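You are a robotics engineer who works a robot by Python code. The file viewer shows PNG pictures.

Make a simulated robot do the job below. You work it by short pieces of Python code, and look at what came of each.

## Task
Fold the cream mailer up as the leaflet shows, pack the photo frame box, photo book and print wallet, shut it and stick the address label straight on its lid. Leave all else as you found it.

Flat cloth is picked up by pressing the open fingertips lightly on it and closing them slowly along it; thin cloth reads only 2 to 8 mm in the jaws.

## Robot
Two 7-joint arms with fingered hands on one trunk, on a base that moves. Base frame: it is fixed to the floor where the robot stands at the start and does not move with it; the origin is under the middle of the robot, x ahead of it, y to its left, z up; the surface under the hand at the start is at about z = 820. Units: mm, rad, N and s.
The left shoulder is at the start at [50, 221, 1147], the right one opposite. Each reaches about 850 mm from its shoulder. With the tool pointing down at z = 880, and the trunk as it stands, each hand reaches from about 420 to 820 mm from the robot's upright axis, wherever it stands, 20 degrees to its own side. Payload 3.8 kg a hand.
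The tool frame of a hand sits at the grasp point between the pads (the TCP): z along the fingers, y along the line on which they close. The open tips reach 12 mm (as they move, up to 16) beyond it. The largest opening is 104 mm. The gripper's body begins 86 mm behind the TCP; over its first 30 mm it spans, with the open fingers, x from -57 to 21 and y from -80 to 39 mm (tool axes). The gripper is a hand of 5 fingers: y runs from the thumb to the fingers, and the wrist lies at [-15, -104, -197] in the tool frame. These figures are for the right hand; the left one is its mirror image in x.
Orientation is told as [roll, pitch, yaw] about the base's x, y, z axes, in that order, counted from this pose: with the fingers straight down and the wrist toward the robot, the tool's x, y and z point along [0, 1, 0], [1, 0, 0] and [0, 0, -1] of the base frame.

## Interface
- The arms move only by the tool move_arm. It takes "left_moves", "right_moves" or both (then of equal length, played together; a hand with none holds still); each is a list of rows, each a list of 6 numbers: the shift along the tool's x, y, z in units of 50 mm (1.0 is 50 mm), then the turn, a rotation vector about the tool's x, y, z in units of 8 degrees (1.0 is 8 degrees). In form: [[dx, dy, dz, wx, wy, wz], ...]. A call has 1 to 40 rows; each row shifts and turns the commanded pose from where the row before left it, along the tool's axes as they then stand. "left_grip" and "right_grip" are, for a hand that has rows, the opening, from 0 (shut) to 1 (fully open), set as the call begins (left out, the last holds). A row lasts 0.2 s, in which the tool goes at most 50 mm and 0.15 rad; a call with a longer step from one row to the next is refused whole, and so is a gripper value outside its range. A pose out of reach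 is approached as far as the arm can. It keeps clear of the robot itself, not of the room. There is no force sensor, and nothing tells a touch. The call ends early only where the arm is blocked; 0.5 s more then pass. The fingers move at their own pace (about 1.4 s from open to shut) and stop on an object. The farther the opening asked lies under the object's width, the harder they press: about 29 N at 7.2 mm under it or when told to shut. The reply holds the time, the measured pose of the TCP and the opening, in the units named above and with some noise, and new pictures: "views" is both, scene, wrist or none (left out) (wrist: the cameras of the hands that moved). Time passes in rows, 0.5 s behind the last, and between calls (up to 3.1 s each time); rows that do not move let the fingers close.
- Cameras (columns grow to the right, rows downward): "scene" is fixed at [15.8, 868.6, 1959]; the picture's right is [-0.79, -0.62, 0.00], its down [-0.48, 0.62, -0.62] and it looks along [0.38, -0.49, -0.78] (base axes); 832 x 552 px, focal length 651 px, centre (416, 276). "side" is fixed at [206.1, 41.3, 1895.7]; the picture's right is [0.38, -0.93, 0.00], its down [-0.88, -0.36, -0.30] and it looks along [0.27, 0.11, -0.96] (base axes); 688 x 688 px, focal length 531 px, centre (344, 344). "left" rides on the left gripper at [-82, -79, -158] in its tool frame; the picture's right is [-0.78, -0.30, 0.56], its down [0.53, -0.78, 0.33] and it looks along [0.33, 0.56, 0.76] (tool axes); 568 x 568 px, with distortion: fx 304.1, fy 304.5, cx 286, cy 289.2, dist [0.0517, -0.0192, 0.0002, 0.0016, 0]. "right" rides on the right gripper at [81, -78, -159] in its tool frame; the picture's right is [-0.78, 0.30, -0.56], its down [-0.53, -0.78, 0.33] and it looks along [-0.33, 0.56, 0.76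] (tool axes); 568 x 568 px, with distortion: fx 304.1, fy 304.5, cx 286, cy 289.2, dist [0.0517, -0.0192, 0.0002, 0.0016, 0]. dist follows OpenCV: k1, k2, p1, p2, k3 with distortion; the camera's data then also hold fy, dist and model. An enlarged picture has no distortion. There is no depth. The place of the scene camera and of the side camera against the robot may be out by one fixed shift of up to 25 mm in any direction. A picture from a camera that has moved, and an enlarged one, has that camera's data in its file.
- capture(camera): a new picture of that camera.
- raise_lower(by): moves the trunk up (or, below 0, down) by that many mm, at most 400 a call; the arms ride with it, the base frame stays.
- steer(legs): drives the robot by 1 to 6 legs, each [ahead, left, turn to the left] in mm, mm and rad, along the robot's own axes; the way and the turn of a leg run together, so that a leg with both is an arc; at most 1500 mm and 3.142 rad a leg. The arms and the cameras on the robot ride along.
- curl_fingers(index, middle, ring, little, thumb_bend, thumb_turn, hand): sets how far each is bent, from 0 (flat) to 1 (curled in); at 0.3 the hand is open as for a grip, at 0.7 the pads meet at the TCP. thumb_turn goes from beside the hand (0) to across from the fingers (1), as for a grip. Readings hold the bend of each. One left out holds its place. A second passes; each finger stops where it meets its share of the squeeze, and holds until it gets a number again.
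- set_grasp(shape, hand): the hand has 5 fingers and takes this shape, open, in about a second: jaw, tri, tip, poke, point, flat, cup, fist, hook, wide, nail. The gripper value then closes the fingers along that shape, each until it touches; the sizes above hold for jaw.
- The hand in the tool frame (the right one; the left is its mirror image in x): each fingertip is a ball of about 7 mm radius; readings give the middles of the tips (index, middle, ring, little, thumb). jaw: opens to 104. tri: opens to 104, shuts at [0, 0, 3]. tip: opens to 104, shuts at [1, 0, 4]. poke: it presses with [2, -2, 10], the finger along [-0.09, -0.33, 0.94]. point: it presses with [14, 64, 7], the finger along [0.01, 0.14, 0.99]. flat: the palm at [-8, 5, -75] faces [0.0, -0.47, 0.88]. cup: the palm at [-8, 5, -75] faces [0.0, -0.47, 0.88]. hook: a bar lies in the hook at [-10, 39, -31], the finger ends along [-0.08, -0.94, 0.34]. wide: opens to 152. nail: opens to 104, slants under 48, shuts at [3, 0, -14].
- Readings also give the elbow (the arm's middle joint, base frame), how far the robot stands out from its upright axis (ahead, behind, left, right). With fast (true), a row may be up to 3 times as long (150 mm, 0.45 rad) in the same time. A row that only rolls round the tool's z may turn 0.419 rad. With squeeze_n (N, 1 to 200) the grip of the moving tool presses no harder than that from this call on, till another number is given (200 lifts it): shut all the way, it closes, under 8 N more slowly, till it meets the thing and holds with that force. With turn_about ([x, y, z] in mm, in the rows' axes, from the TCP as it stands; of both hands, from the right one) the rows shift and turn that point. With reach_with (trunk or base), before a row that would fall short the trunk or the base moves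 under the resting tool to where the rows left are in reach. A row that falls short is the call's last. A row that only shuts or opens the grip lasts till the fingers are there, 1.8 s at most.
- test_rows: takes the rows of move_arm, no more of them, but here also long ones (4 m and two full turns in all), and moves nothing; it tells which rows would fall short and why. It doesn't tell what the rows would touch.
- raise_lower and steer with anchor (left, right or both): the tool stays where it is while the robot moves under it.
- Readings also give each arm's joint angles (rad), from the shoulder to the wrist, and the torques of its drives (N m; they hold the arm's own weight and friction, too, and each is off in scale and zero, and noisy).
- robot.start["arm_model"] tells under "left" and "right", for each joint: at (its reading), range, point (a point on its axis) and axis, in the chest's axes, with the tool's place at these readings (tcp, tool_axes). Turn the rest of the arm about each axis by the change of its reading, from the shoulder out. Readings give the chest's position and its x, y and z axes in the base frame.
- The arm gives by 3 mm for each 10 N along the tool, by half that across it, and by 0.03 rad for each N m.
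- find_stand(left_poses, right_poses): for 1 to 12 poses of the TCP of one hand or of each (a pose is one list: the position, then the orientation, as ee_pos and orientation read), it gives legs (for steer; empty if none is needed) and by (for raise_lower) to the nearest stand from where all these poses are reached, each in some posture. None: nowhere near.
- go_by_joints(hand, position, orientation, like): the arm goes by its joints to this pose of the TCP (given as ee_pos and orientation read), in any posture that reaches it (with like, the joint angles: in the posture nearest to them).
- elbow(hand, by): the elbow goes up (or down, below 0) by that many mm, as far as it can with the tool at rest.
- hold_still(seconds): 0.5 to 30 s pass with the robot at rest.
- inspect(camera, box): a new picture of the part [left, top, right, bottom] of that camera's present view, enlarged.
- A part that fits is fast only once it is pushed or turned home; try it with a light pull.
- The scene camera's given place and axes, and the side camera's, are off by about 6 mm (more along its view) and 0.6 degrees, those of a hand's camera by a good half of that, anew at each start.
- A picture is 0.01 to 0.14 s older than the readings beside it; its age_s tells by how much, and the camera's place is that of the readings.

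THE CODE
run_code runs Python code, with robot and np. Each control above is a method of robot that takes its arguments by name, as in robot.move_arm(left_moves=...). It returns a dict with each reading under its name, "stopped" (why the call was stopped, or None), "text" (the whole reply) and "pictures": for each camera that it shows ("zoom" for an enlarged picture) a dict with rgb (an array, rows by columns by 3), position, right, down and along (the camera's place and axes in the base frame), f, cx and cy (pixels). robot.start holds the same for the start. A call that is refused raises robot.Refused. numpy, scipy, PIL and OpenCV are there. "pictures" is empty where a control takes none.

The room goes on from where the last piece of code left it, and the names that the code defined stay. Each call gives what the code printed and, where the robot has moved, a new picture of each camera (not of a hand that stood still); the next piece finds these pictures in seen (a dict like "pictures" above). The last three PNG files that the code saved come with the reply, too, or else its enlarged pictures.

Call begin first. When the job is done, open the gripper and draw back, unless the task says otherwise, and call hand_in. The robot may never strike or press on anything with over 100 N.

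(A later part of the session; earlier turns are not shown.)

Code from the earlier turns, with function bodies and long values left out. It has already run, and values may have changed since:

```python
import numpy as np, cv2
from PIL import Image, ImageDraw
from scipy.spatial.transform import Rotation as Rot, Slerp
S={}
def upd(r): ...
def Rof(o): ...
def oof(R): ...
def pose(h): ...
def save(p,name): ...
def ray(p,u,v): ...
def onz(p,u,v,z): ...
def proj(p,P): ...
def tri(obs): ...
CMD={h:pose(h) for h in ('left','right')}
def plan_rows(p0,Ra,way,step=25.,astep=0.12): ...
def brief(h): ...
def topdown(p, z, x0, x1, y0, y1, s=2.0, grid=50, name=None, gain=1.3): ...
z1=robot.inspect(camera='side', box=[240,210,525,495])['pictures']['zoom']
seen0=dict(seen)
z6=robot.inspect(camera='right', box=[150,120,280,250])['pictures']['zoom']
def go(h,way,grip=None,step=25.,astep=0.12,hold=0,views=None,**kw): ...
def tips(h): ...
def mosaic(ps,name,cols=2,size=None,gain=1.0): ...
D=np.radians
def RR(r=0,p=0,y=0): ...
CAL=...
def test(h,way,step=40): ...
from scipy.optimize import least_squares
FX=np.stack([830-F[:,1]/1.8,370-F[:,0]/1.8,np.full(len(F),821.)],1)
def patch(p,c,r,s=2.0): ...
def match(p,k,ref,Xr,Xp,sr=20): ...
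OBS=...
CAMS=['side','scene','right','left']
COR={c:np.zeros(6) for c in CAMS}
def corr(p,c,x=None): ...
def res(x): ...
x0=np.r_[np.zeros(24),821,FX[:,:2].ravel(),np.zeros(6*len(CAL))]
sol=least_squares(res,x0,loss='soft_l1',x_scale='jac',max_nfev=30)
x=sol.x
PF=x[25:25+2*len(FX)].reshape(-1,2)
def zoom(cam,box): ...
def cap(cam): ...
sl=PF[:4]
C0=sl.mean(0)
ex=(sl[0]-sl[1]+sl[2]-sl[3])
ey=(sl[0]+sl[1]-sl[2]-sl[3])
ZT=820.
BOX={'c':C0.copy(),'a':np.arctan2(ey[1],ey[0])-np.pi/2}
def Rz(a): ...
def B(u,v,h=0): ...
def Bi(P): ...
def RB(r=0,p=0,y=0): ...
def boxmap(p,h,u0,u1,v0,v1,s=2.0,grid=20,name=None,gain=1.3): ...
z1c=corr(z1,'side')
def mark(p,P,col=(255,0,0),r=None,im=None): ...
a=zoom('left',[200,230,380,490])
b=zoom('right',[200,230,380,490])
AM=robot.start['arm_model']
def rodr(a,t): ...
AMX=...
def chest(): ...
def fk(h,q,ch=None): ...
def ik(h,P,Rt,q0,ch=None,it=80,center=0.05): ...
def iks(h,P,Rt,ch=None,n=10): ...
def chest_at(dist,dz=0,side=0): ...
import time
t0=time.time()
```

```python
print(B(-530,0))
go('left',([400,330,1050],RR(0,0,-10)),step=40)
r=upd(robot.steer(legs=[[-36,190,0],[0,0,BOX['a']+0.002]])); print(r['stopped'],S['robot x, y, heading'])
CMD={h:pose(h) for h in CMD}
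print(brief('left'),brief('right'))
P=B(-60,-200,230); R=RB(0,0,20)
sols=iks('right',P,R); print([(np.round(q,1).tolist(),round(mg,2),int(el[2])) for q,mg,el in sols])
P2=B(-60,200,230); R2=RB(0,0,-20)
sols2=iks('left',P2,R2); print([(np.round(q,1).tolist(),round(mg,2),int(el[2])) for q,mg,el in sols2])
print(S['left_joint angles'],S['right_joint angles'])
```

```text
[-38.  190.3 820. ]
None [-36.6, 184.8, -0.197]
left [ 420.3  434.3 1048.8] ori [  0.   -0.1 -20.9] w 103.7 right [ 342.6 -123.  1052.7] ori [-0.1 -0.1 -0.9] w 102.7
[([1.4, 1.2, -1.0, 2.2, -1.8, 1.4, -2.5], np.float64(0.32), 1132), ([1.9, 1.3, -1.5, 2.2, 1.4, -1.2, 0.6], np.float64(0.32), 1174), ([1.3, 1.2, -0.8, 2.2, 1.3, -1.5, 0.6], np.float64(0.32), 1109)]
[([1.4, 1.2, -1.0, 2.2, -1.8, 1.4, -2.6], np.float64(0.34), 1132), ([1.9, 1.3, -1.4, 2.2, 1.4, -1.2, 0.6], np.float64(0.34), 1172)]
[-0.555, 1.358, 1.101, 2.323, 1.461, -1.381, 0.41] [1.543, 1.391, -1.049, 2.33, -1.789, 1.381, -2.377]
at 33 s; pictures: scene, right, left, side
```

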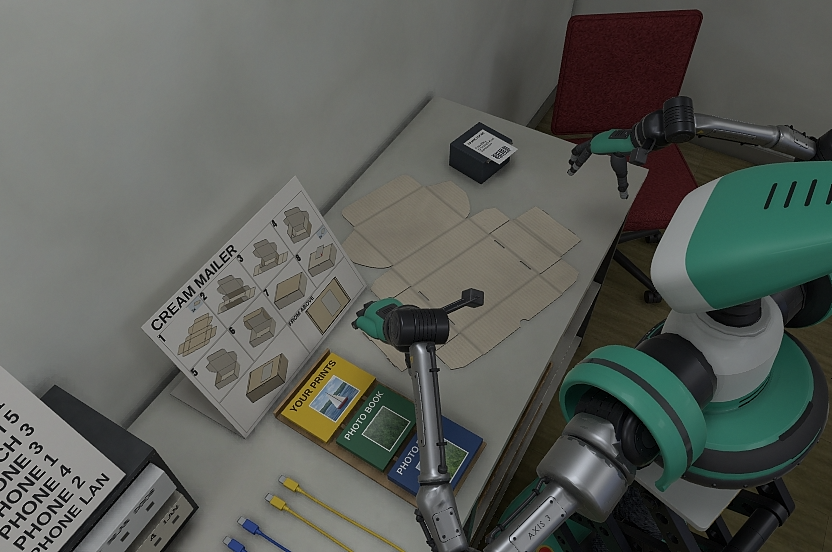

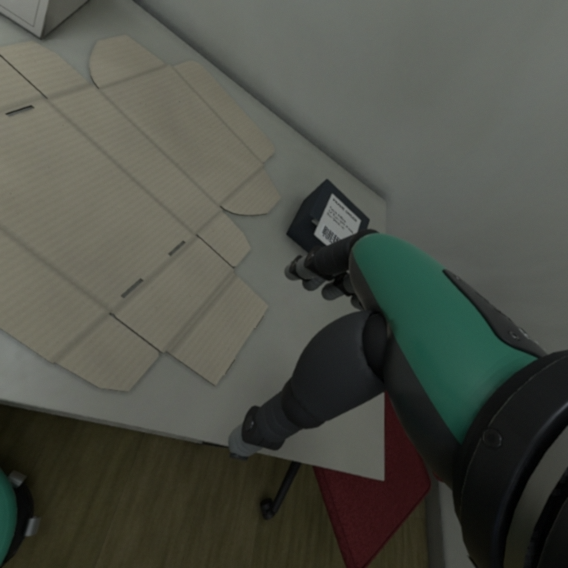

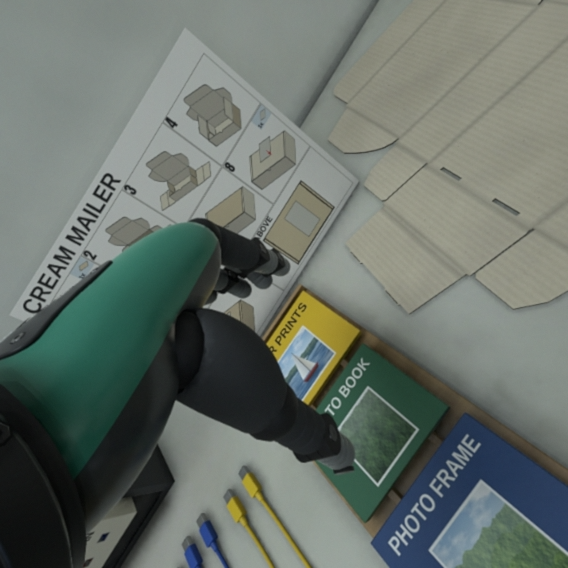

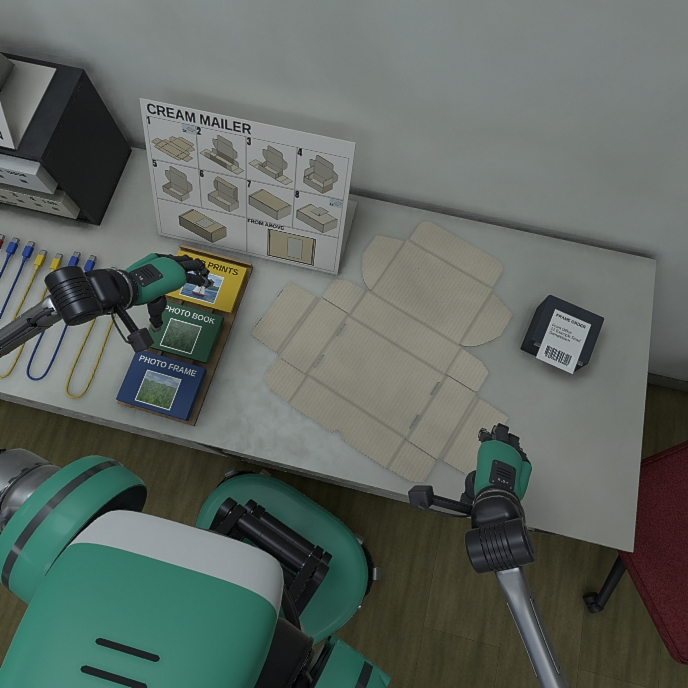

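```python
def gj(h,P,R,like):
    r=upd(robot.go_by_joints(hand=h,position=[float(x) for x in P],orientation=[float(x) for x in oof(R)],like=[float(x) for x in like]))
    CMD[h]=(np.array(P,float),R.copy())
    if r['stopped']: print('STOPPED',r['stopped']); CMD[h]=pose(h)
    print(brief(h),S[h+'_joint angles'],S[h+'_elbow'])
like=[1.5,1.2,-1.05,2.2,1.35,-1.4,0.6]
for h,sg in (('right',-1),('left',1)):
    P=B(-70,sg*260,260); R=RB(0,0,-sg*20)
    q,e,mg,_=ik(h,P,R,like)
    q0=np.array(S[h+'_joint angles'])
    path=np.array([fk(h,q0+(q-q0)*t)[0] for t in np.linspace(0,1,11)])
    print(h,np.round(q,2),e,path.min(0),path.max(0))
```

```text
right [ 1.6  1.4 -1.   2.1  1.5 -1.3  0.4] 2.77043495309624e-13 [ 335.7 -197.8 1051. ] [ 476.9   48.8 1359.9]
left [ 1.6  1.4 -1.   2.1  1.5 -1.3  0.4] 6.890534891698028e-13 [ 420.3  349.3 1048. ] [ 465.   433.4 1080. ]
at 33 s; pictures: none, as the robot has not moved
```

```python
for h,sg in (('right',-1),('left',1)):
    P=B(-70,sg*260,260); R=RB(0,0,-sg*20)
    q,e,mg,_=ik(h,P,R,like)
    gj(h,P,R,q)
a=cap('left'); b=cap('right')
PF3=np.c_[PF,np.full(len(PF),823)]
mosaic([mark(a,PF3),mark(b,PF3)],'a.png',gain=1.3)
for c,p in (('left',a),('right',b)):
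    ds=[match(p,k,z1c,PF3[k],PF3[k],sr=10) for k in range(len(PF3))]
    ds=np.array([m[1] for m in ds if m and m[0]>0.72]); print(c,len(ds),np.median(ds,0),ds.std(0))
```

```text
right [ 359.  -157.9 1079.9] ori [ 0.1 -0.2  8.4] w 102.7 [1.477, 1.395, -0.922, 2.154, 1.51, -1.347, 0.422] [-9.6, -333.2, 1153.2]
left [ 465.1  353.7 1077.9] ori [  0.1   0.  -31.8] w 103.7 [1.466, 1.374, -0.913, 2.131, 1.51, -1.354, 0.398] [187.7, 653.8, 1149.9]
left 17 [1.5 1.7 0. ] [0.1 0.3 0. ]
right 17 [-0.8  1.1  0. ] [0.1 0.2 0. ]
at 43 s; pictures: scene, right, left, side, a.png
```

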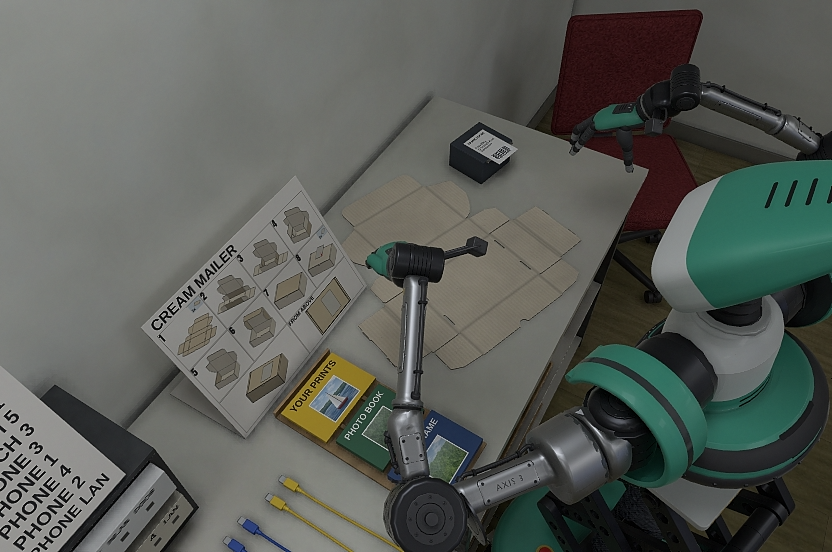

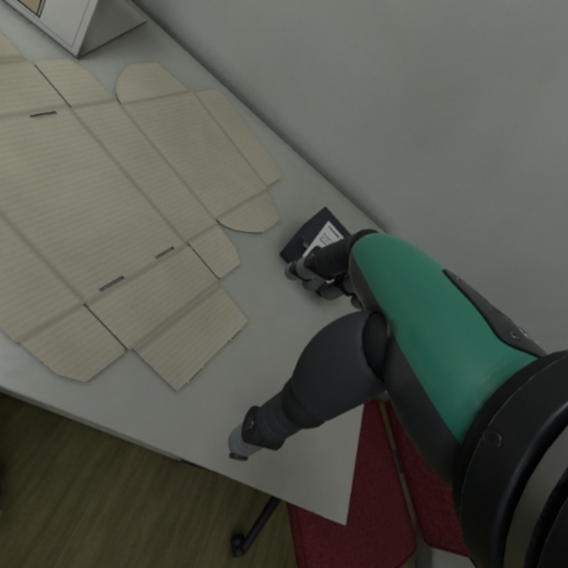

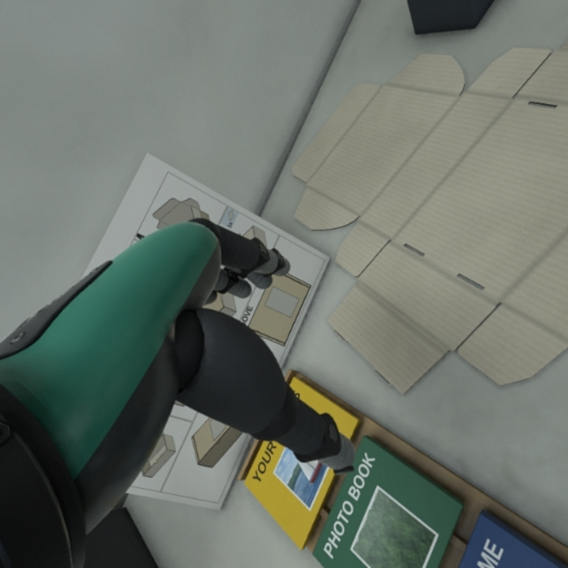

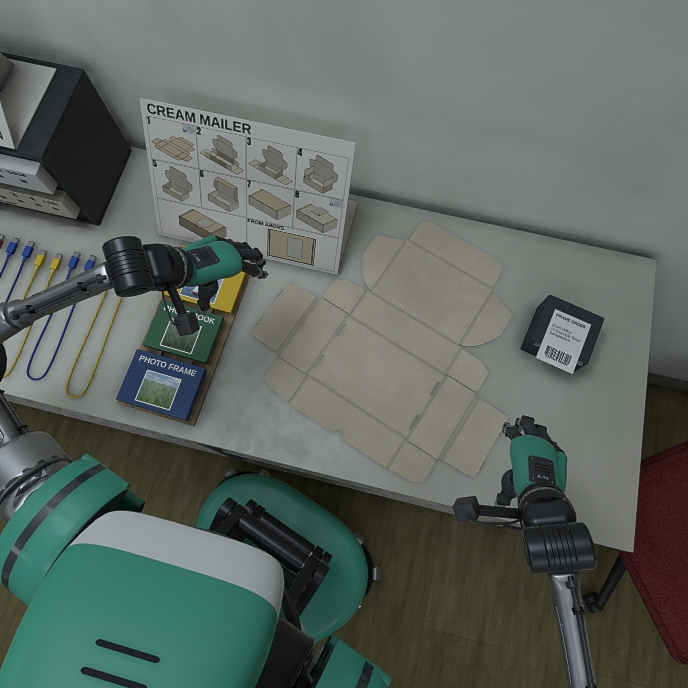

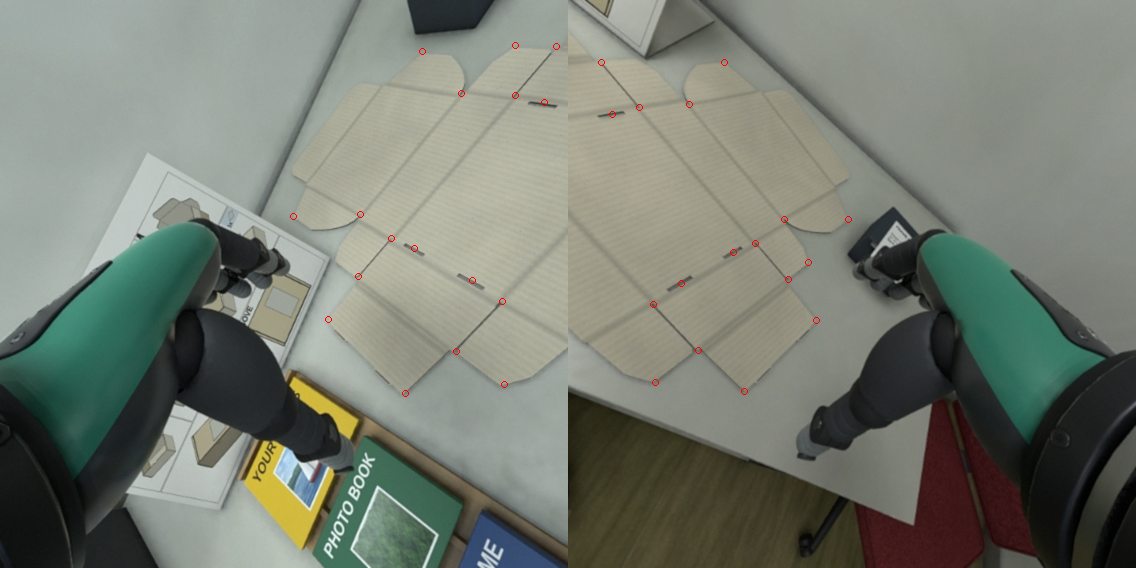

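```python
def toolmap(p,h,x=3,y0=-100,y1=120,z0=-140,z1_=30,s=2.6,gain=1.8,label=''):
    P0,R=pose(h); H=int((z1_-z0)*s); W=int((y1-y0)*s)
    Z,Y=np.meshgrid(z0+np.arange(H)/s,y0+np.arange(W)/s,indexing='ij')
    P=np.stack([np.full(Z.size,x),Y.ravel(),Z.ravel()],1)@R.T+P0
    uv=proj(p,P).astype(np.float32)
    im=cv2.remap(np.asarray(p['rgb']).astype(np.uint8),uv[:,0].reshape(H,W),uv[:,1].reshape(H,W),cv2.INTER_CUBIC)
    I=Image.fromarray(np.clip(im*gain,0,255).astype(np.uint8)); d=ImageDraw.Draw(I)
    for z in range(int(np.ceil(z0/20))*20,int(z1_)+1,20):
        d.text((2,(z-z0)*s-5),str(z),fill=(255,0,0))
        for y in range(int(np.ceil(y0/20))*20,int(y1)+1,20):
            a,b=(y-y0)*s,(z-z0)*s; d.line([(a-1,b),(a+1,b)],fill=(255,0,0)); d.line([(a,b-1),(a,b+1)],fill=(255,0,0))
    for y in range(int(np.ceil(y0/20))*20,int(y1)+1,20): d.text(((y-y0)*s-8,2),str(y),fill=(255,0,0))
    for k in (0,4):
        t=S[h+'_fingertips'][k]; a,b=(t[1]-y0)*s,(t[2]-z0)*s; d.ellipse([a-7*s,b-7*s,a+7*s,b+7*s],outline=(0,0,255))
    d.text((30,H-14),label,fill=(0,0,255))
    return np.array(I)
P=np.array([480,40,1080.]); xx=np.array([209,48,1906.])-(P+[0,-50,0]); xx/=np.linalg.norm(xx)
zz=np.array([0.5,0.87,0]); zz-=xx*(zz@xx); zz/=np.linalg.norm(zz); Rs=np.stack([xx,np.cross(zz,xx),zz],1)
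print(test('right',(P,Rs))[:300])
go('left',(B(-70,330,260),RB(0,0,-20)),step=40)
go('right',(P,Rs),step=40,hold=2)
def prof(label):
    c=proj(sdc,pose('right')[0]+pose('right')[1]@[0,10,-55])[0]
    print(label,S['right_fingertips'],S['right_bend'],S['right_width'])
    return toolmap(zoom('side',[c[0]-90,c[1]-90,c[0]+90,c[1]+90]),'right',label=label)
sdc=cap('side'); scc=cap('scene')
ims=[prof('jaw open')]
go('right',(P,Rs),grip=0.05); ims.append(prof('jaw .05'))
upd(robot.set_grasp(shape='nail',hand='right')); ims.append(prof('nail open'))
go('right',(P,Rs),grip=0.44); ims.append(prof('nail .44'))
go('right',(P,Rs),grip=0.1); ims.append(prof('nail .1'))
go('right',(P,Rs),grip=0.4)
upd(robot.curl_fingers(index=0.0,hand='right')); ims.append(prof('nail .4 index 0'))
mosaic(ims,'a.png',cols=3)
```

```text
every row is in reach
right fingertips at the last pose, as now bent (base frame): [[527.0, 16.0, 1103.0], [534.0, 15.0, 1088.0], [538.0, 10.0, 1071.0], [530.0, -3.0, 1054.0], [431.0, 70.0, 1062.0]]
jaw open [[6.6, 57.0, 2.8], [-10.8, 58.8, 3.7], [-28.4, 58.9, 0.8], [-43.4, 54.4, -17.7], [0.6, -59.5, 2.4]] [0.31, 0.3, 0.3, 0.33, 0.3, 0.97] 102.7
jaw .05 [[6.6, 10.8, 3.9], [-11.0, 10.1, 3.7], [-27.9, 11.8, 1.0], [-42.8, 13.6, -12.1], [-0.4, -9.9, 3.5]] [0.68, 0.68, 0.67, 0.67, 0.69, 1.0] 4.3
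nail open [[1.0, 58.4, 2.1], [-8.7, -3.8, -46.3], [-25.0, -6.8, -53.3], [-36.7, -7.3, -58.6], [0.4, -58.9, 2.4]] [0.31, 0.93, 0.94, 0.94, 0.33, 0.97] 97.7
nail .44 [[1.0, 30.3, -14.5], [-8.7, -3.8, -46.3], [-24.9, -7.2, -55.1], [-35.9, -8.6, -61.7], [1.4, -29.9, -13.4]] [0.61, 0.93, 0.95, 0.96, 0.4, 1.0] 44.7
nail .1 [[3.8, 11.8, -13.9], [-8.7, -3.8, -46.3], [-24.9, -7.2, -55.1], [-37.4, -8.0, -61.1], [3.5, -12.9, -15.0]] [0.74, 0.93, 0.95, 0.96, 0.5, 1.0] 9.9
nail .4 index 0 [[7.6, 55.9, -7.7], [-8.7, -3.8, -46.3], [-24.9, -7.2, -55.1], [-37.4, -8.0, -61.1], [1.6, -27.6, -14.4]] [0.36, 0.93, 0.95, 0.96, 0.41, 1.0] 69.7
at 56 s; pictures: scene, right, left, side, a.png
```

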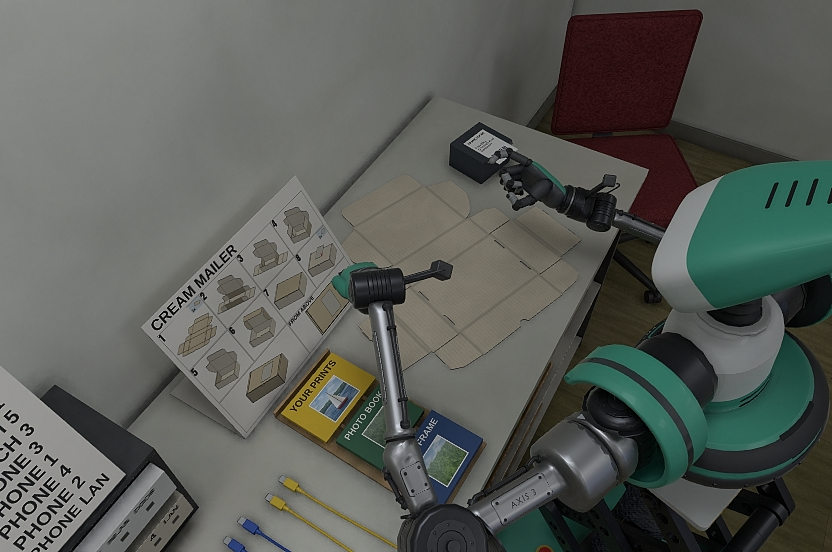

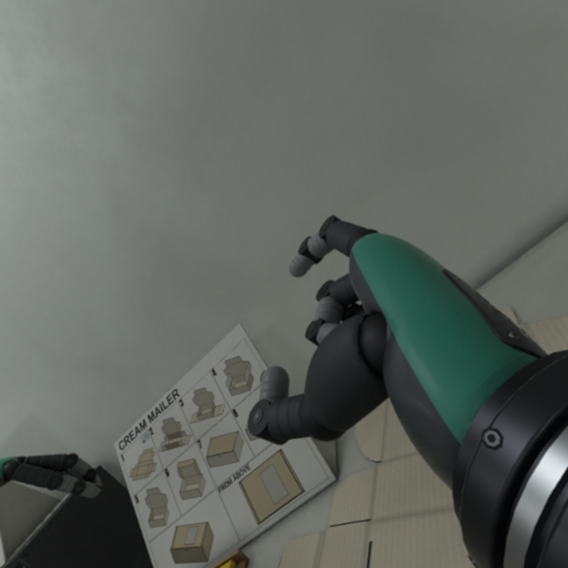

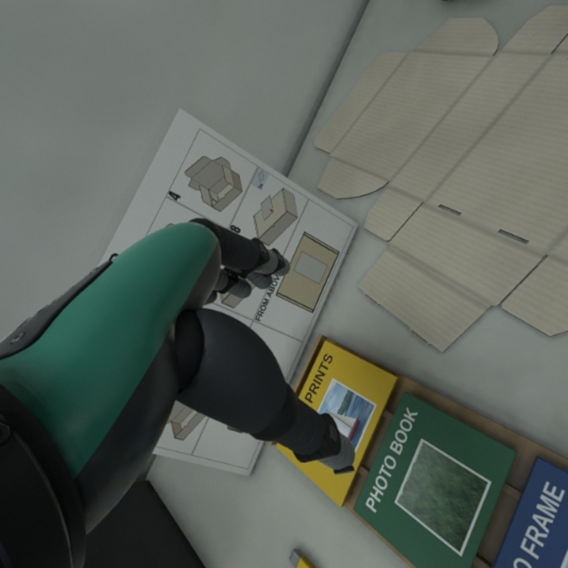

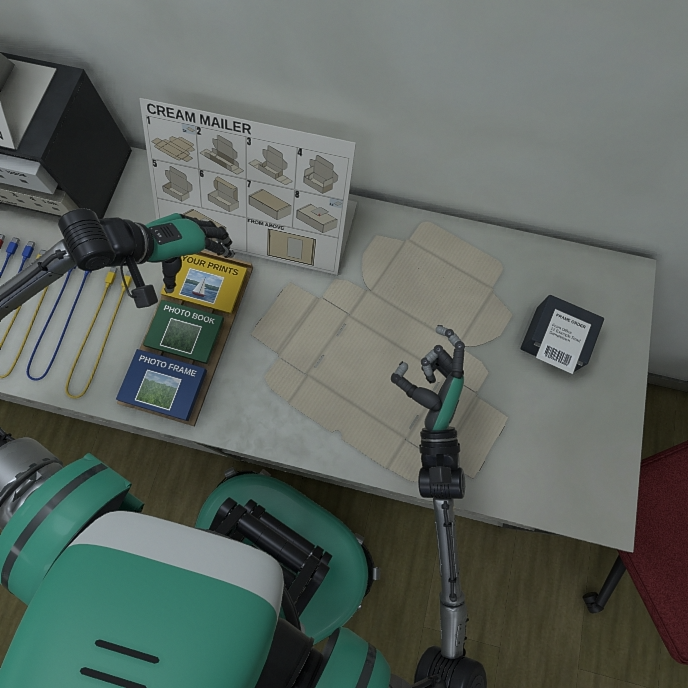

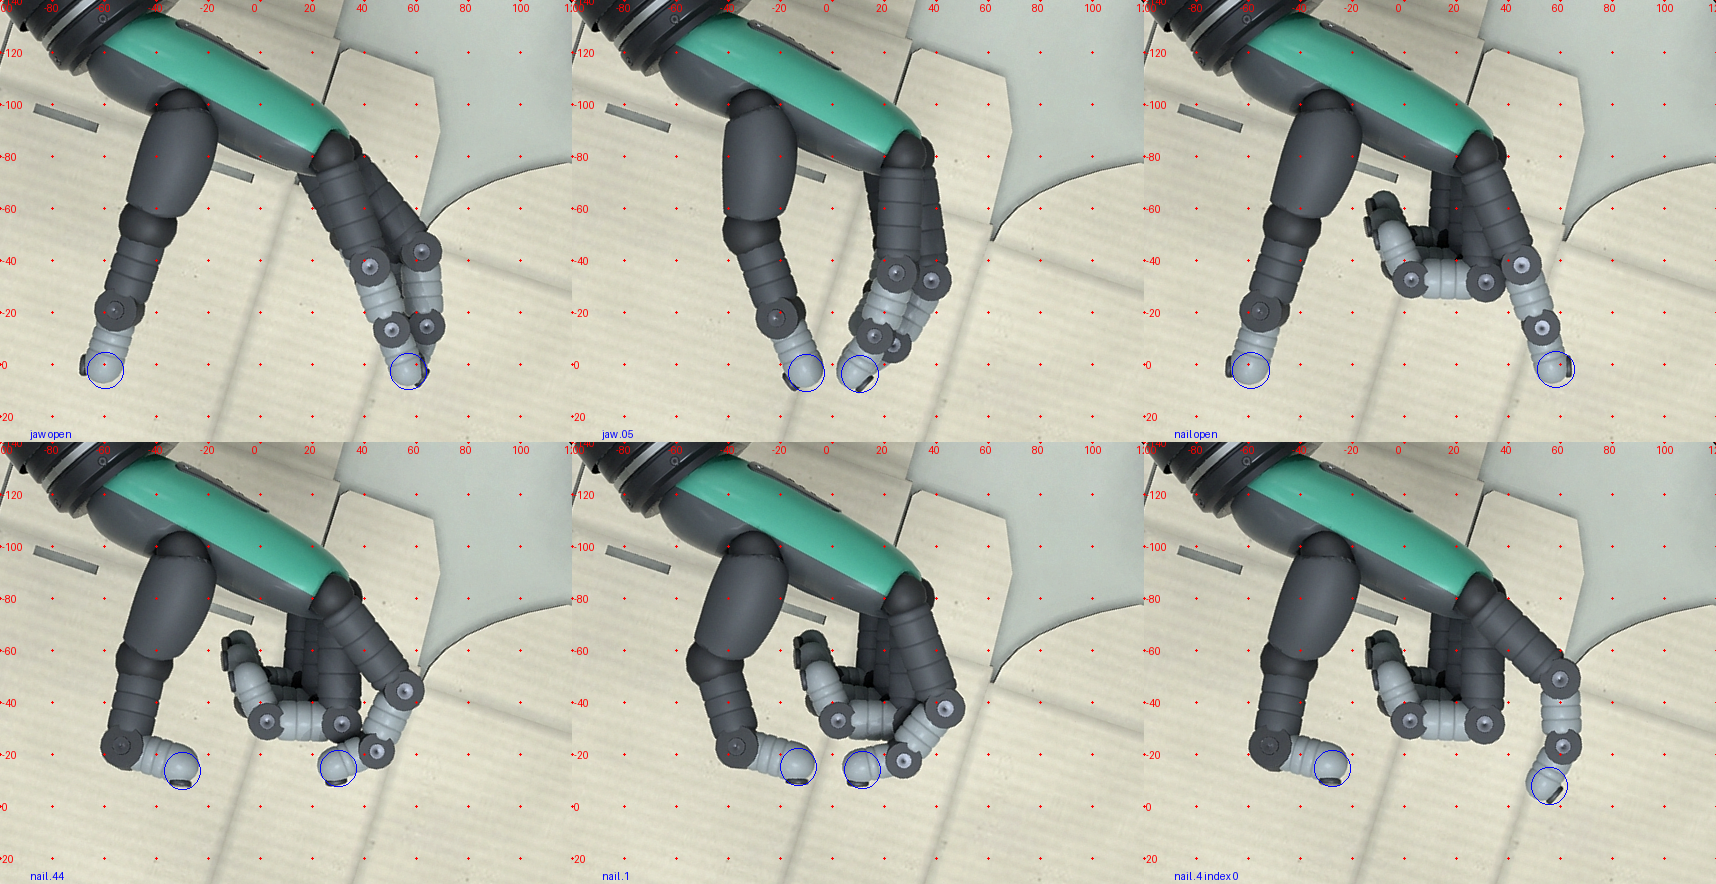

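```python
ims=[]
upd(robot.curl_fingers(index=0.0,middle=0.0,ring=0.0,little=0.0,hand='right')); upd(robot.hold_still(seconds=2)); ims.append(prof('nail thumb, flat fingers'))
upd(robot.curl_fingers(index=0.3,middle=0.3,ring=0.3,little=0.3,hand='right')); upd(robot.hold_still(seconds=1)); ims.append(prof('nail thumb, .3 fingers'))
upd(robot.curl_fingers(index=0.5,middle=0.5,ring=0.5,little=0.5,thumb_bend=0.5,hand='right')); upd(robot.hold_still(seconds=1)); ims.append(prof('all .5'))
for sh in ('poke','point','hook','flat','wide'):
    upd(robot.set_grasp(shape=sh,hand='right')); upd(robot.hold_still(seconds=1)); ims.append(prof(sh))
go('right',(P,Rs),grip=0.7); ims.append(prof('wide .7'))
mosaic(ims,'a.png',cols=3)
```

```text
nail thumb, flat fingers [[12.2, 97.7, -27.2], [-11.0, 81.5, -7.4], [-29.3, 73.3, -12.1], [-49.0, 59.3, -26.7], [1.6, -27.6, -14.4]] [0.0, 0.17, 0.21, 0.29, 0.42, 1.0] 112.5
nail thumb, .3 fingers [[5.2, 57.1, 2.7], [-10.8, 58.9, 4.4], [-27.7, 59.4, -0.6], [-43.5, 57.7, -19.1], [1.6, -27.6, -14.4]] [0.31, 0.3, 0.3, 0.29, 0.42, 1.0] 72.3
all .5 [[5.8, 32.7, 4.1], [-10.9, 32.8, 3.7], [-28.0, 34.2, 0.5], [-42.6, 35.1, -11.8], [-11.0, -32.5, 2.1]] [0.5, 0.5, 0.5, 0.5, 0.5, 1.0] 52.4
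poke [[2.2, 0.0, 2.4], [-8.3, -4.0, -46.5], [-25.2, -6.9, -54.7], [-38.0, -8.3, -62.0], [6.5, -2.5, -41.3]] [0.71, 0.93, 0.95, 0.96, 1.0, 1.0] 0.0
point [[13.7, 63.0, 0.4], [-8.8, -7.1, -56.5], [-24.8, -9.6, -62.3], [-36.4, -10.0, -67.2], [18.4, 30.8, -26.3]] [0.28, 1.0, 1.0, 1.0, 0.98, 0.87] 0.0
hook [[8.1, 33.1, -17.3], [-9.7, 36.6, -9.6], [-28.8, 31.0, -14.6], [-47.2, 20.6, -29.9], [49.0, 48.6, -40.8]] [0.59, 0.52, 0.58, 0.68, 0.75, 0.14] 40.0
flat [[11.6, 95.3, -24.0], [-11.0, 106.2, -19.4], [-33.2, 96.5, -23.8], [-55.2, 74.6, -36.8], [42.2, 56.2, -46.4]] [0.01, 0.0, 0.0, 0.01, 0.32, 0.0] 95.9
wide [[5.3, 82.0, -14.6], [-11.4, 82.9, -13.5], [-27.9, 82.3, -17.7], [-46.5, 78.6, -37.8], [-0.1, -84.3, -15.0]] [0.15, 0.16, 0.13, 0.0, 0.0, 1.0] 152.0
wide .7 [[5.9, 58.1, 2.4], [-11.4, 60.2, 4.5], [-28.5, 61.0, -0.9], [-42.6, 55.9, -18.6], [-0.5, -61.6, 1.3]] [0.3, 0.29, 0.29, 0.31, 0.34, 0.97] 104.1
at 78 s; pictures: scene, right, side, a.png
```

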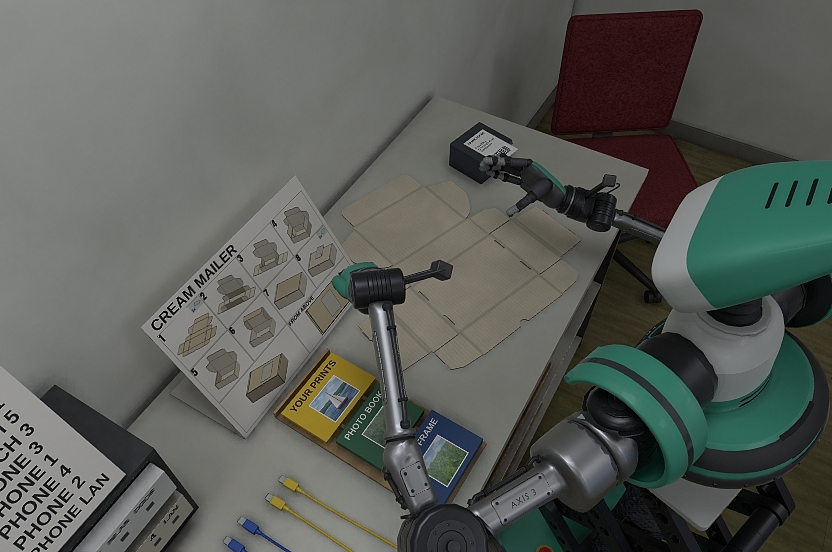

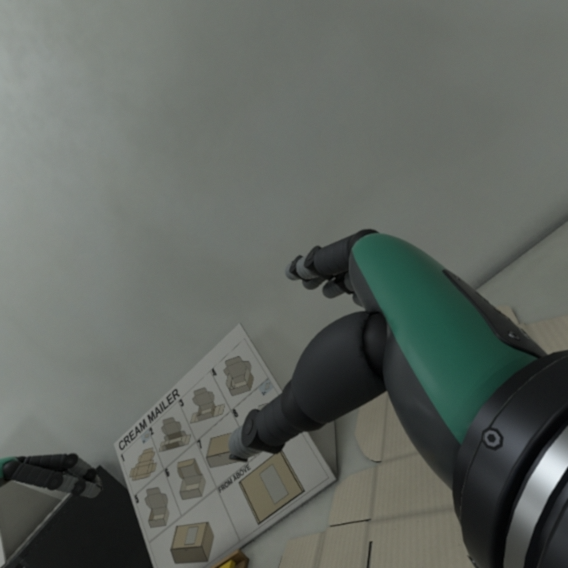

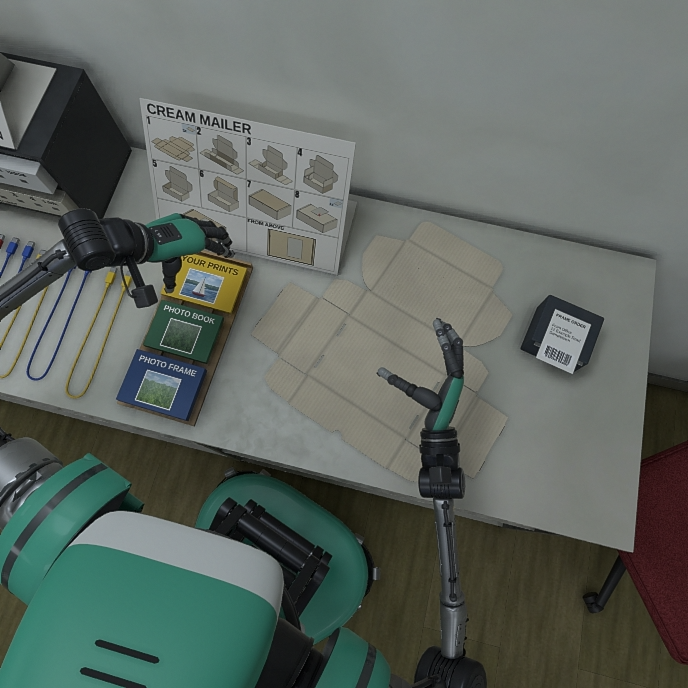

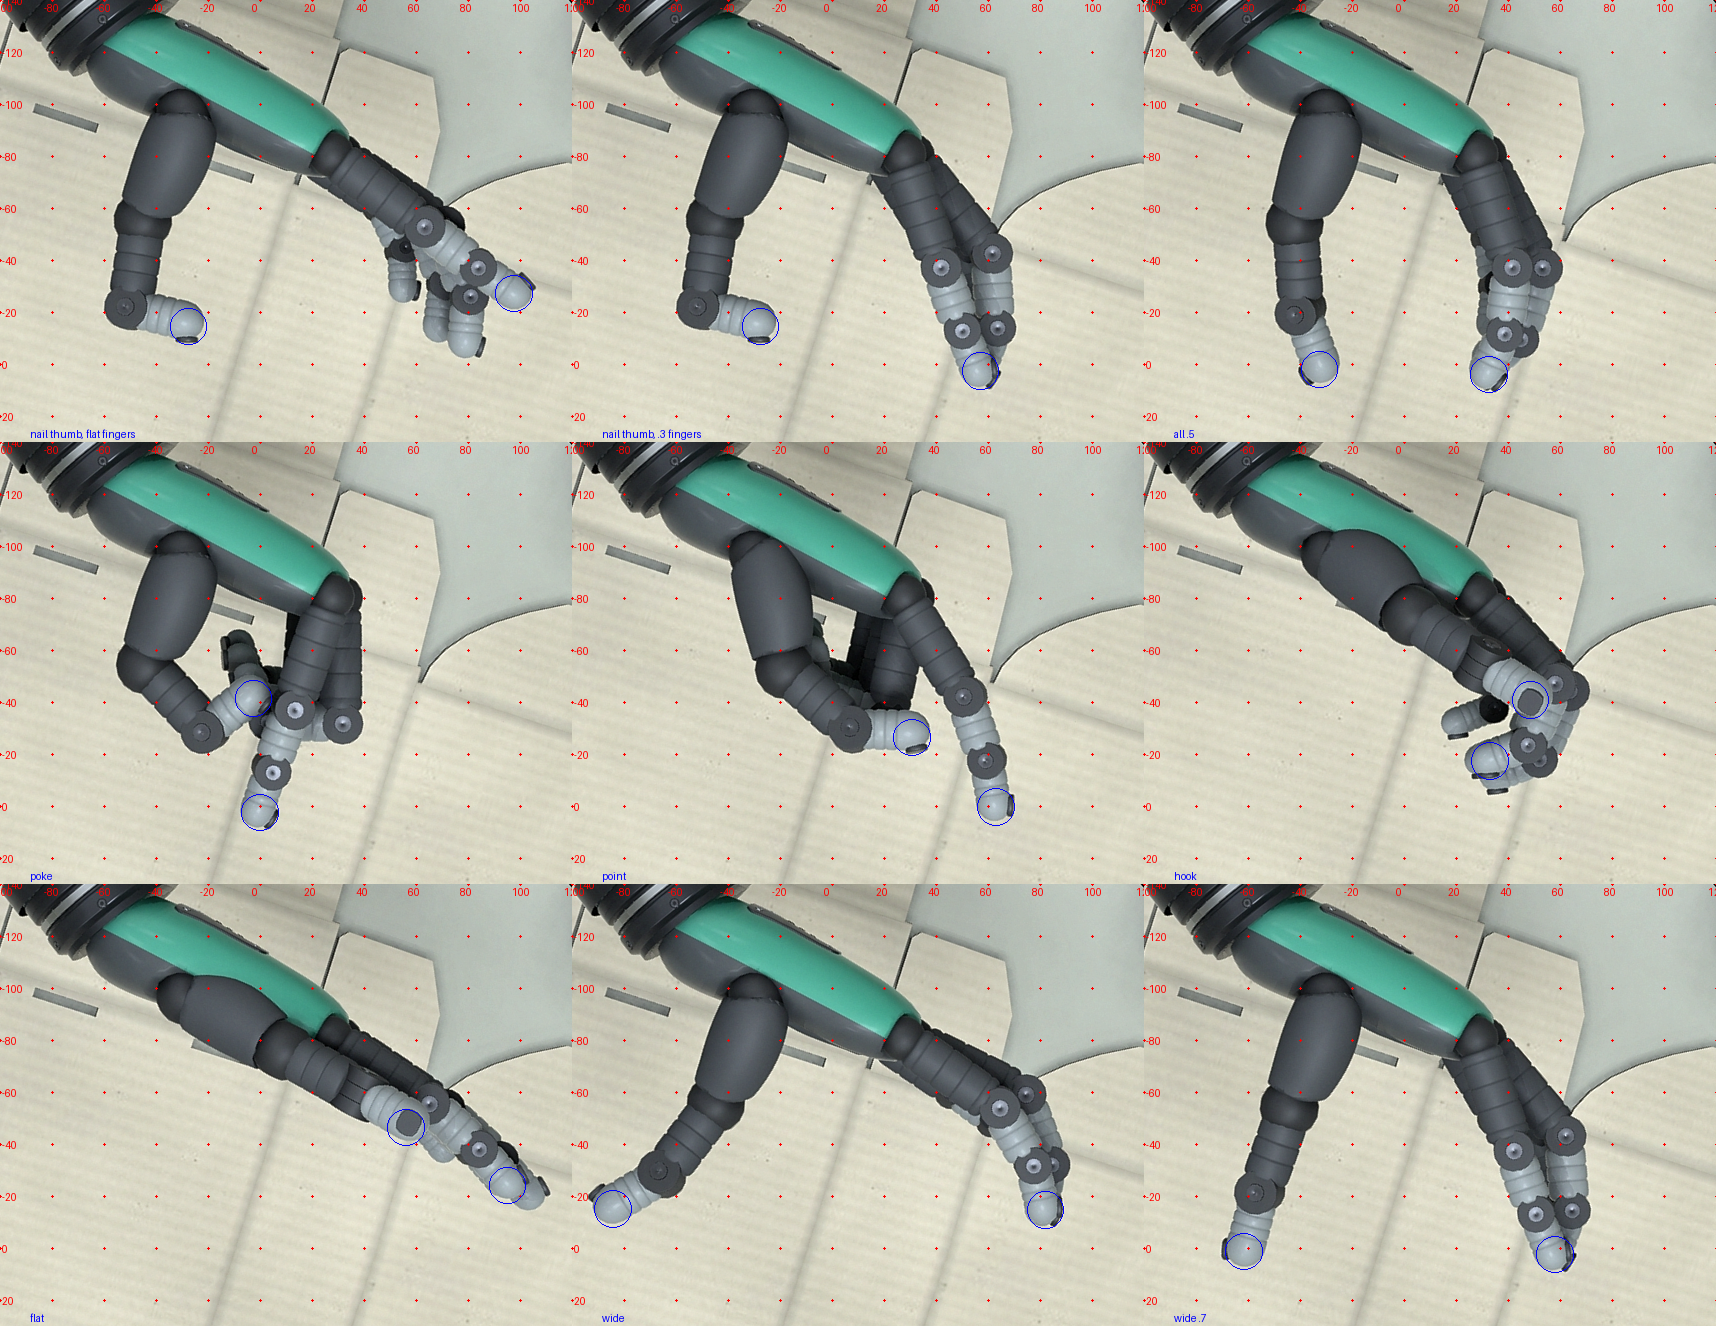

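```python
def spatula(h):
    upd(robot.set_grasp(shape='nail',hand=h)); go(h,(CMD[h][0],None),grip=0.42)
    for i in range(3): upd(robot.curl_fingers(index=0.0,middle=0.0,ring=0.0,little=0.0,hand=h))
    print(S[h+'_fingertips'])
def sync(h):
    upd(robot.hold_still(seconds=0.5)); CMD[h]=pose(h)
def settle(h,P,R=None,n=2):
    for i in range(n):
        p,Rm=pose(h)
        CMD[h]=(p,Rm)
        if np.linalg.norm(p-P)<0.5: break
        go(h,(P,R))
    CMD[h]=(np.array(P,float),CMD[h][1] if R is None else R)
go('right',(B(-120,-150,200),RB(0,0,10)),step=40)
spatula('right')
print(test('left',[(B(35,52,150),RB(0,0,-90)),(B(35,52,10),RB(0,0,-90))])[:300])
go('left',[(B(0,200,200),RB(0,0,-60)),(B(35,52,150),RB(0,0,-90)),(B(35,52,30),None)],step=30,hold=1)
print(Bi(pose('left')[0])); settle('left',B(35,52,25),RB(0,0,-90)); print(Bi(pose('left')[0]),Bi(tips('left')))
for hh in (19,17,16,15,14,13,12,11):
    go('left',(B(35,52,hh),None))
    print(hh,np.round(Bi(pose('left')[0]),2),Bi(tips('left'))[:,2],np.round(np.degrees(oof(Rz(-BOX['a'])@pose('left')[1])),2),S['left_joint torques'])
```

```text
[[11.2, 96.0, -24.9], [-11.0, 90.7, -10.9], [-31.3, 80.3, -14.6], [-50.1, 66.4, -28.7], [0.7, -30.1, -14.6]]
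every row is in reach
left fingertips at the last pose, as now bent (base frame): [[508.0, 72.0, 827.0], [525.0, 67.0, 826.0], [541.0, 63.0, 830.0], [556.0, 63.0, 849.0], [538.0, 185.0, 828.0]]
[37.6 49.2 30.7]
[34.3 52.3 24.4] [[ 28.3  -6.2  21.3]
 [ 45.4  -7.   20.9]
 [ 62.2  -7.7  24.8]
 [ 77.7  -4.9  43.9]
 [ 33.5 111.2  22.6]]
19 [34.6 53.8 17.8] [14.7 14.3 18.2 37.3 16. ] [ -0.1  -0.3 -90. ] [21.18, 0.64, 7.74, 4.03, 0.53, 0.52, 0.16]
17 [34.1 51.6 16.1] [13.  12.6 16.5 35.6 14.3] [ -0.1  -0.3 -90. ] [20.9, 0.26, 7.65, 3.51, 0.47, 0.65, 0.08]
16 [32.3 52.8 15.2] [12.1 11.7 15.6 34.7 13.4] [ -0.1  -0.3 -90. ] [21.11, 0.35, 8.03, 3.41, 0.51, 0.43, 0.12]
15 [32.7 52.7 14.7] [11.7 11.3 15.3 34.4 12.8] [ -0.1  -0.4 -90. ] [19.31, 0.5, 7.27, 3.28, 0.46, 0.58, 0.12]
14 [33.  53.  13.7] [10.7 10.3 14.3 33.4 11.8] [ -0.1  -0.4 -90.1] [18.5, 1.04, 6.91, 3.75, 0.43, 0.24, 0.13]
13 [32.6 53.4 13.4] [10.5 10.3 14.1 33.2 11.4] [ -0.1  -0.5 -90. ] [18.05, 0.05, 6.15, 2.99, 0.3, 0.03, 0.09]
12 [33.2 53.3 13.5] [10.8  9.9 14.5 33.6 11.2] [  0.1  -0.7 -89.8] [15.79, 0.21, 5.0, 2.68, 0.07, -0.03, 0.08]
11 [33.5 51.5 13.3] [10.8  9.7 14.5 33.6 10.2] [  0.2  -0.9 -89.7] [15.76, 1.01, 4.2, 3.89, 0.16, -0.48, 0.16]
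at 98 s; pictures: scene, right, left, side
```

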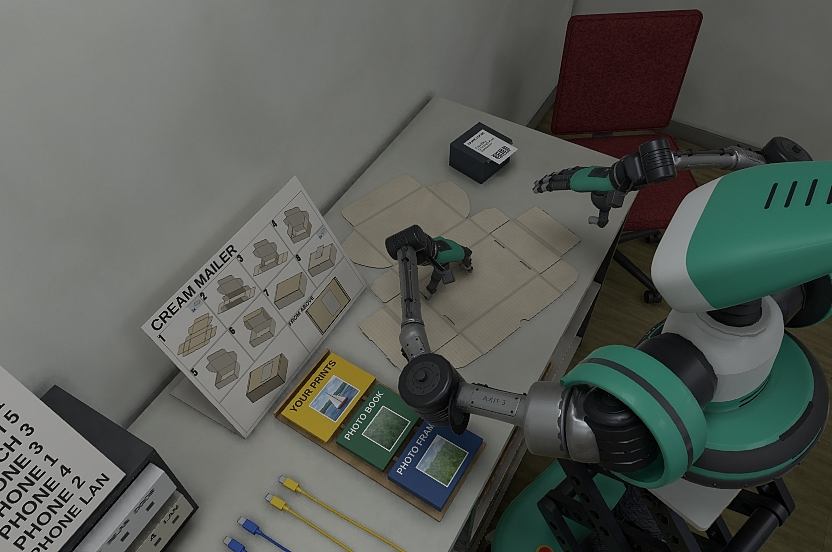

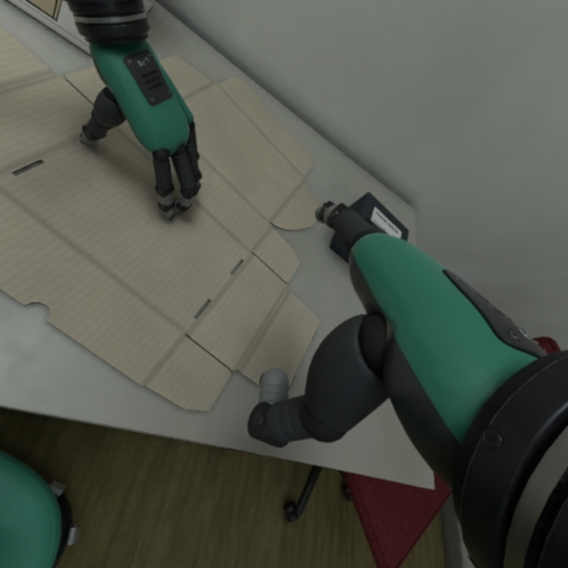

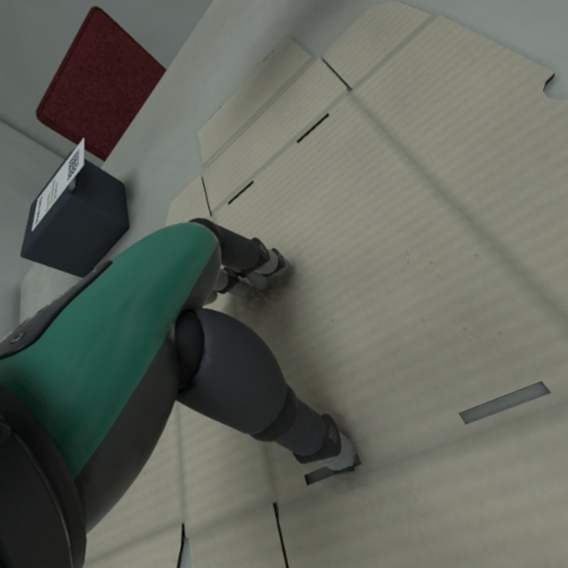

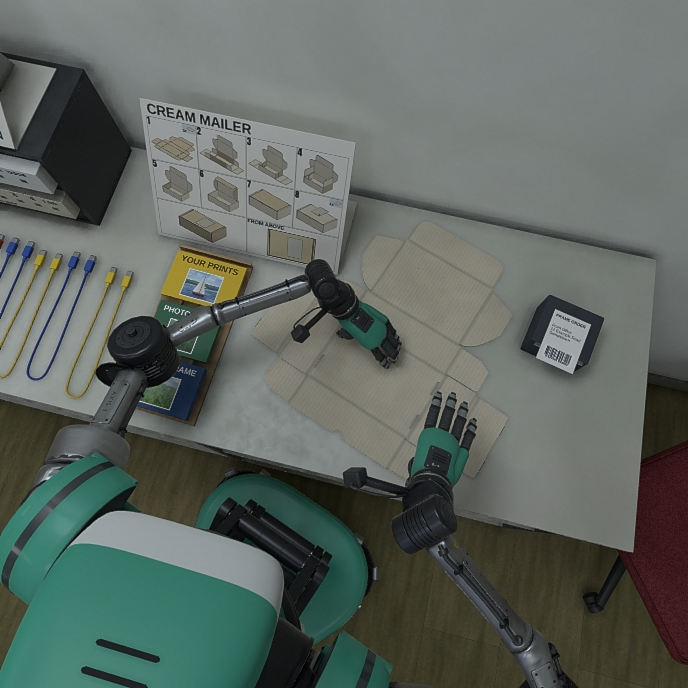

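```python
print(S['right_bend'])
for i in range(3):
    r=upd(robot.curl_fingers(middle=0.0,ring=0.0,little=0.0,hand='right')); print(S['right_bend'],S['right_fingertips'],r['stopped'])
print(r['text'][-600:])
```

```text
[0.0, 0.0, 0.0, 0.0, 0.4, 1.0]
[0.0, 0.0, 0.0, 0.0, 0.4, 1.0] [[11.2, 96.0, -24.9], [-11.1, 106.1, -19.4], [-33.1, 98.5, -23.9], [-52.8, 76.4, -37.6], [0.7, -30.1, -14.6]] None
[0.0, 0.0, 0.0, 0.0, 0.4, 1.0] [[11.2, 96.0, -24.9], [-11.1, 106.1, -19.4], [-33.1, 98.5, -23.9], [-52.8, 76.4, -37.6], [0.7, -30.1, -14.6]] None
[0.0, 0.0, 0.0, 0.0, 0.4, 1.0] [[11.2, 96.0, -24.9], [-11.1, 106.1, -19.4], [-33.1, 98.5, -23.9], [-52.8, 76.4, -37.6], [0.7, -30.1, -14.6]] None
ht_bend: [0.0, 0.0, 0.0, 0.0, 0.4, 1.0]
right_fingertips: [[11.2, 96.0, -24.9], [-11.1, 106.1, -19.4], [-33.1, 98.5, -23.9], [-52.8, 76.4, -37.6], [0.7, -30.1, -14.6]]
right_joint angles: [1.286, 1.1, -0.883, 2.452, 1.105, -1.602, 1.033]
right_joint torques: [10.13, 2.65, 7.74, 0.09, -0.71, 0.24, 0.04]
right_elbow: [65.7, -313.1, 1105.8]
trunk travel left (down, up): [-228.0, 228.0]
robot x, y, heading: [-36.6, 184.8, -0.197]
stands out: [626.0, 372.0, 411.0, 541.0]
chest position: [-27.1, 184.8, 1155.9]
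chest axes: [[0.9719, -0.1916, -0.1365], [0.1934, 0.9811, 0.0], [0.1339, -0.0264, 0.9906]]
at 101 s; pictures: scene, side
```

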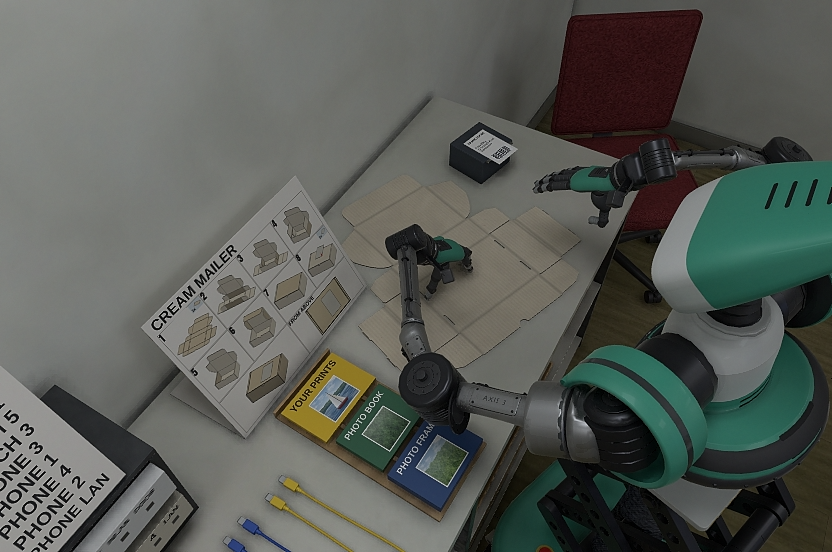

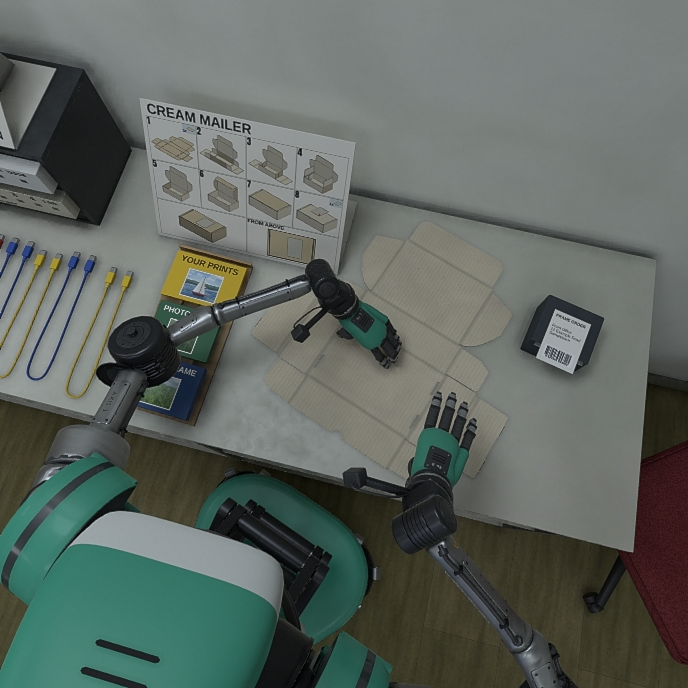

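```python
def at(h,k,P,R,off=None):
    t=np.array(S[h+'_fingertips'][k]) if off is None else np.array(off,float)
    return (np.array(P,float)-R@t,R)
TH=np.array(S['right_fingertips'][4])
Rf=RB(0,0,0)
way=[at('right',4,B(-166,-55,110),Rf),at('right',4,B(-166,-55,20),Rf)]
print(test('right',way+[at('right',4,B(-166,-55,5),Rf)])[:400])
```

```text
every row is in reach
right fingertips at the last pose, as now bent (base frame): [[433.0, 48.0, 835.0], [438.0, 24.0, 830.0], [426.0, 4.0, 834.0], [400.0, -11.0, 847.0], [307.0, 63.0, 825.0]]
at 101 s; pictures: scene, side
```

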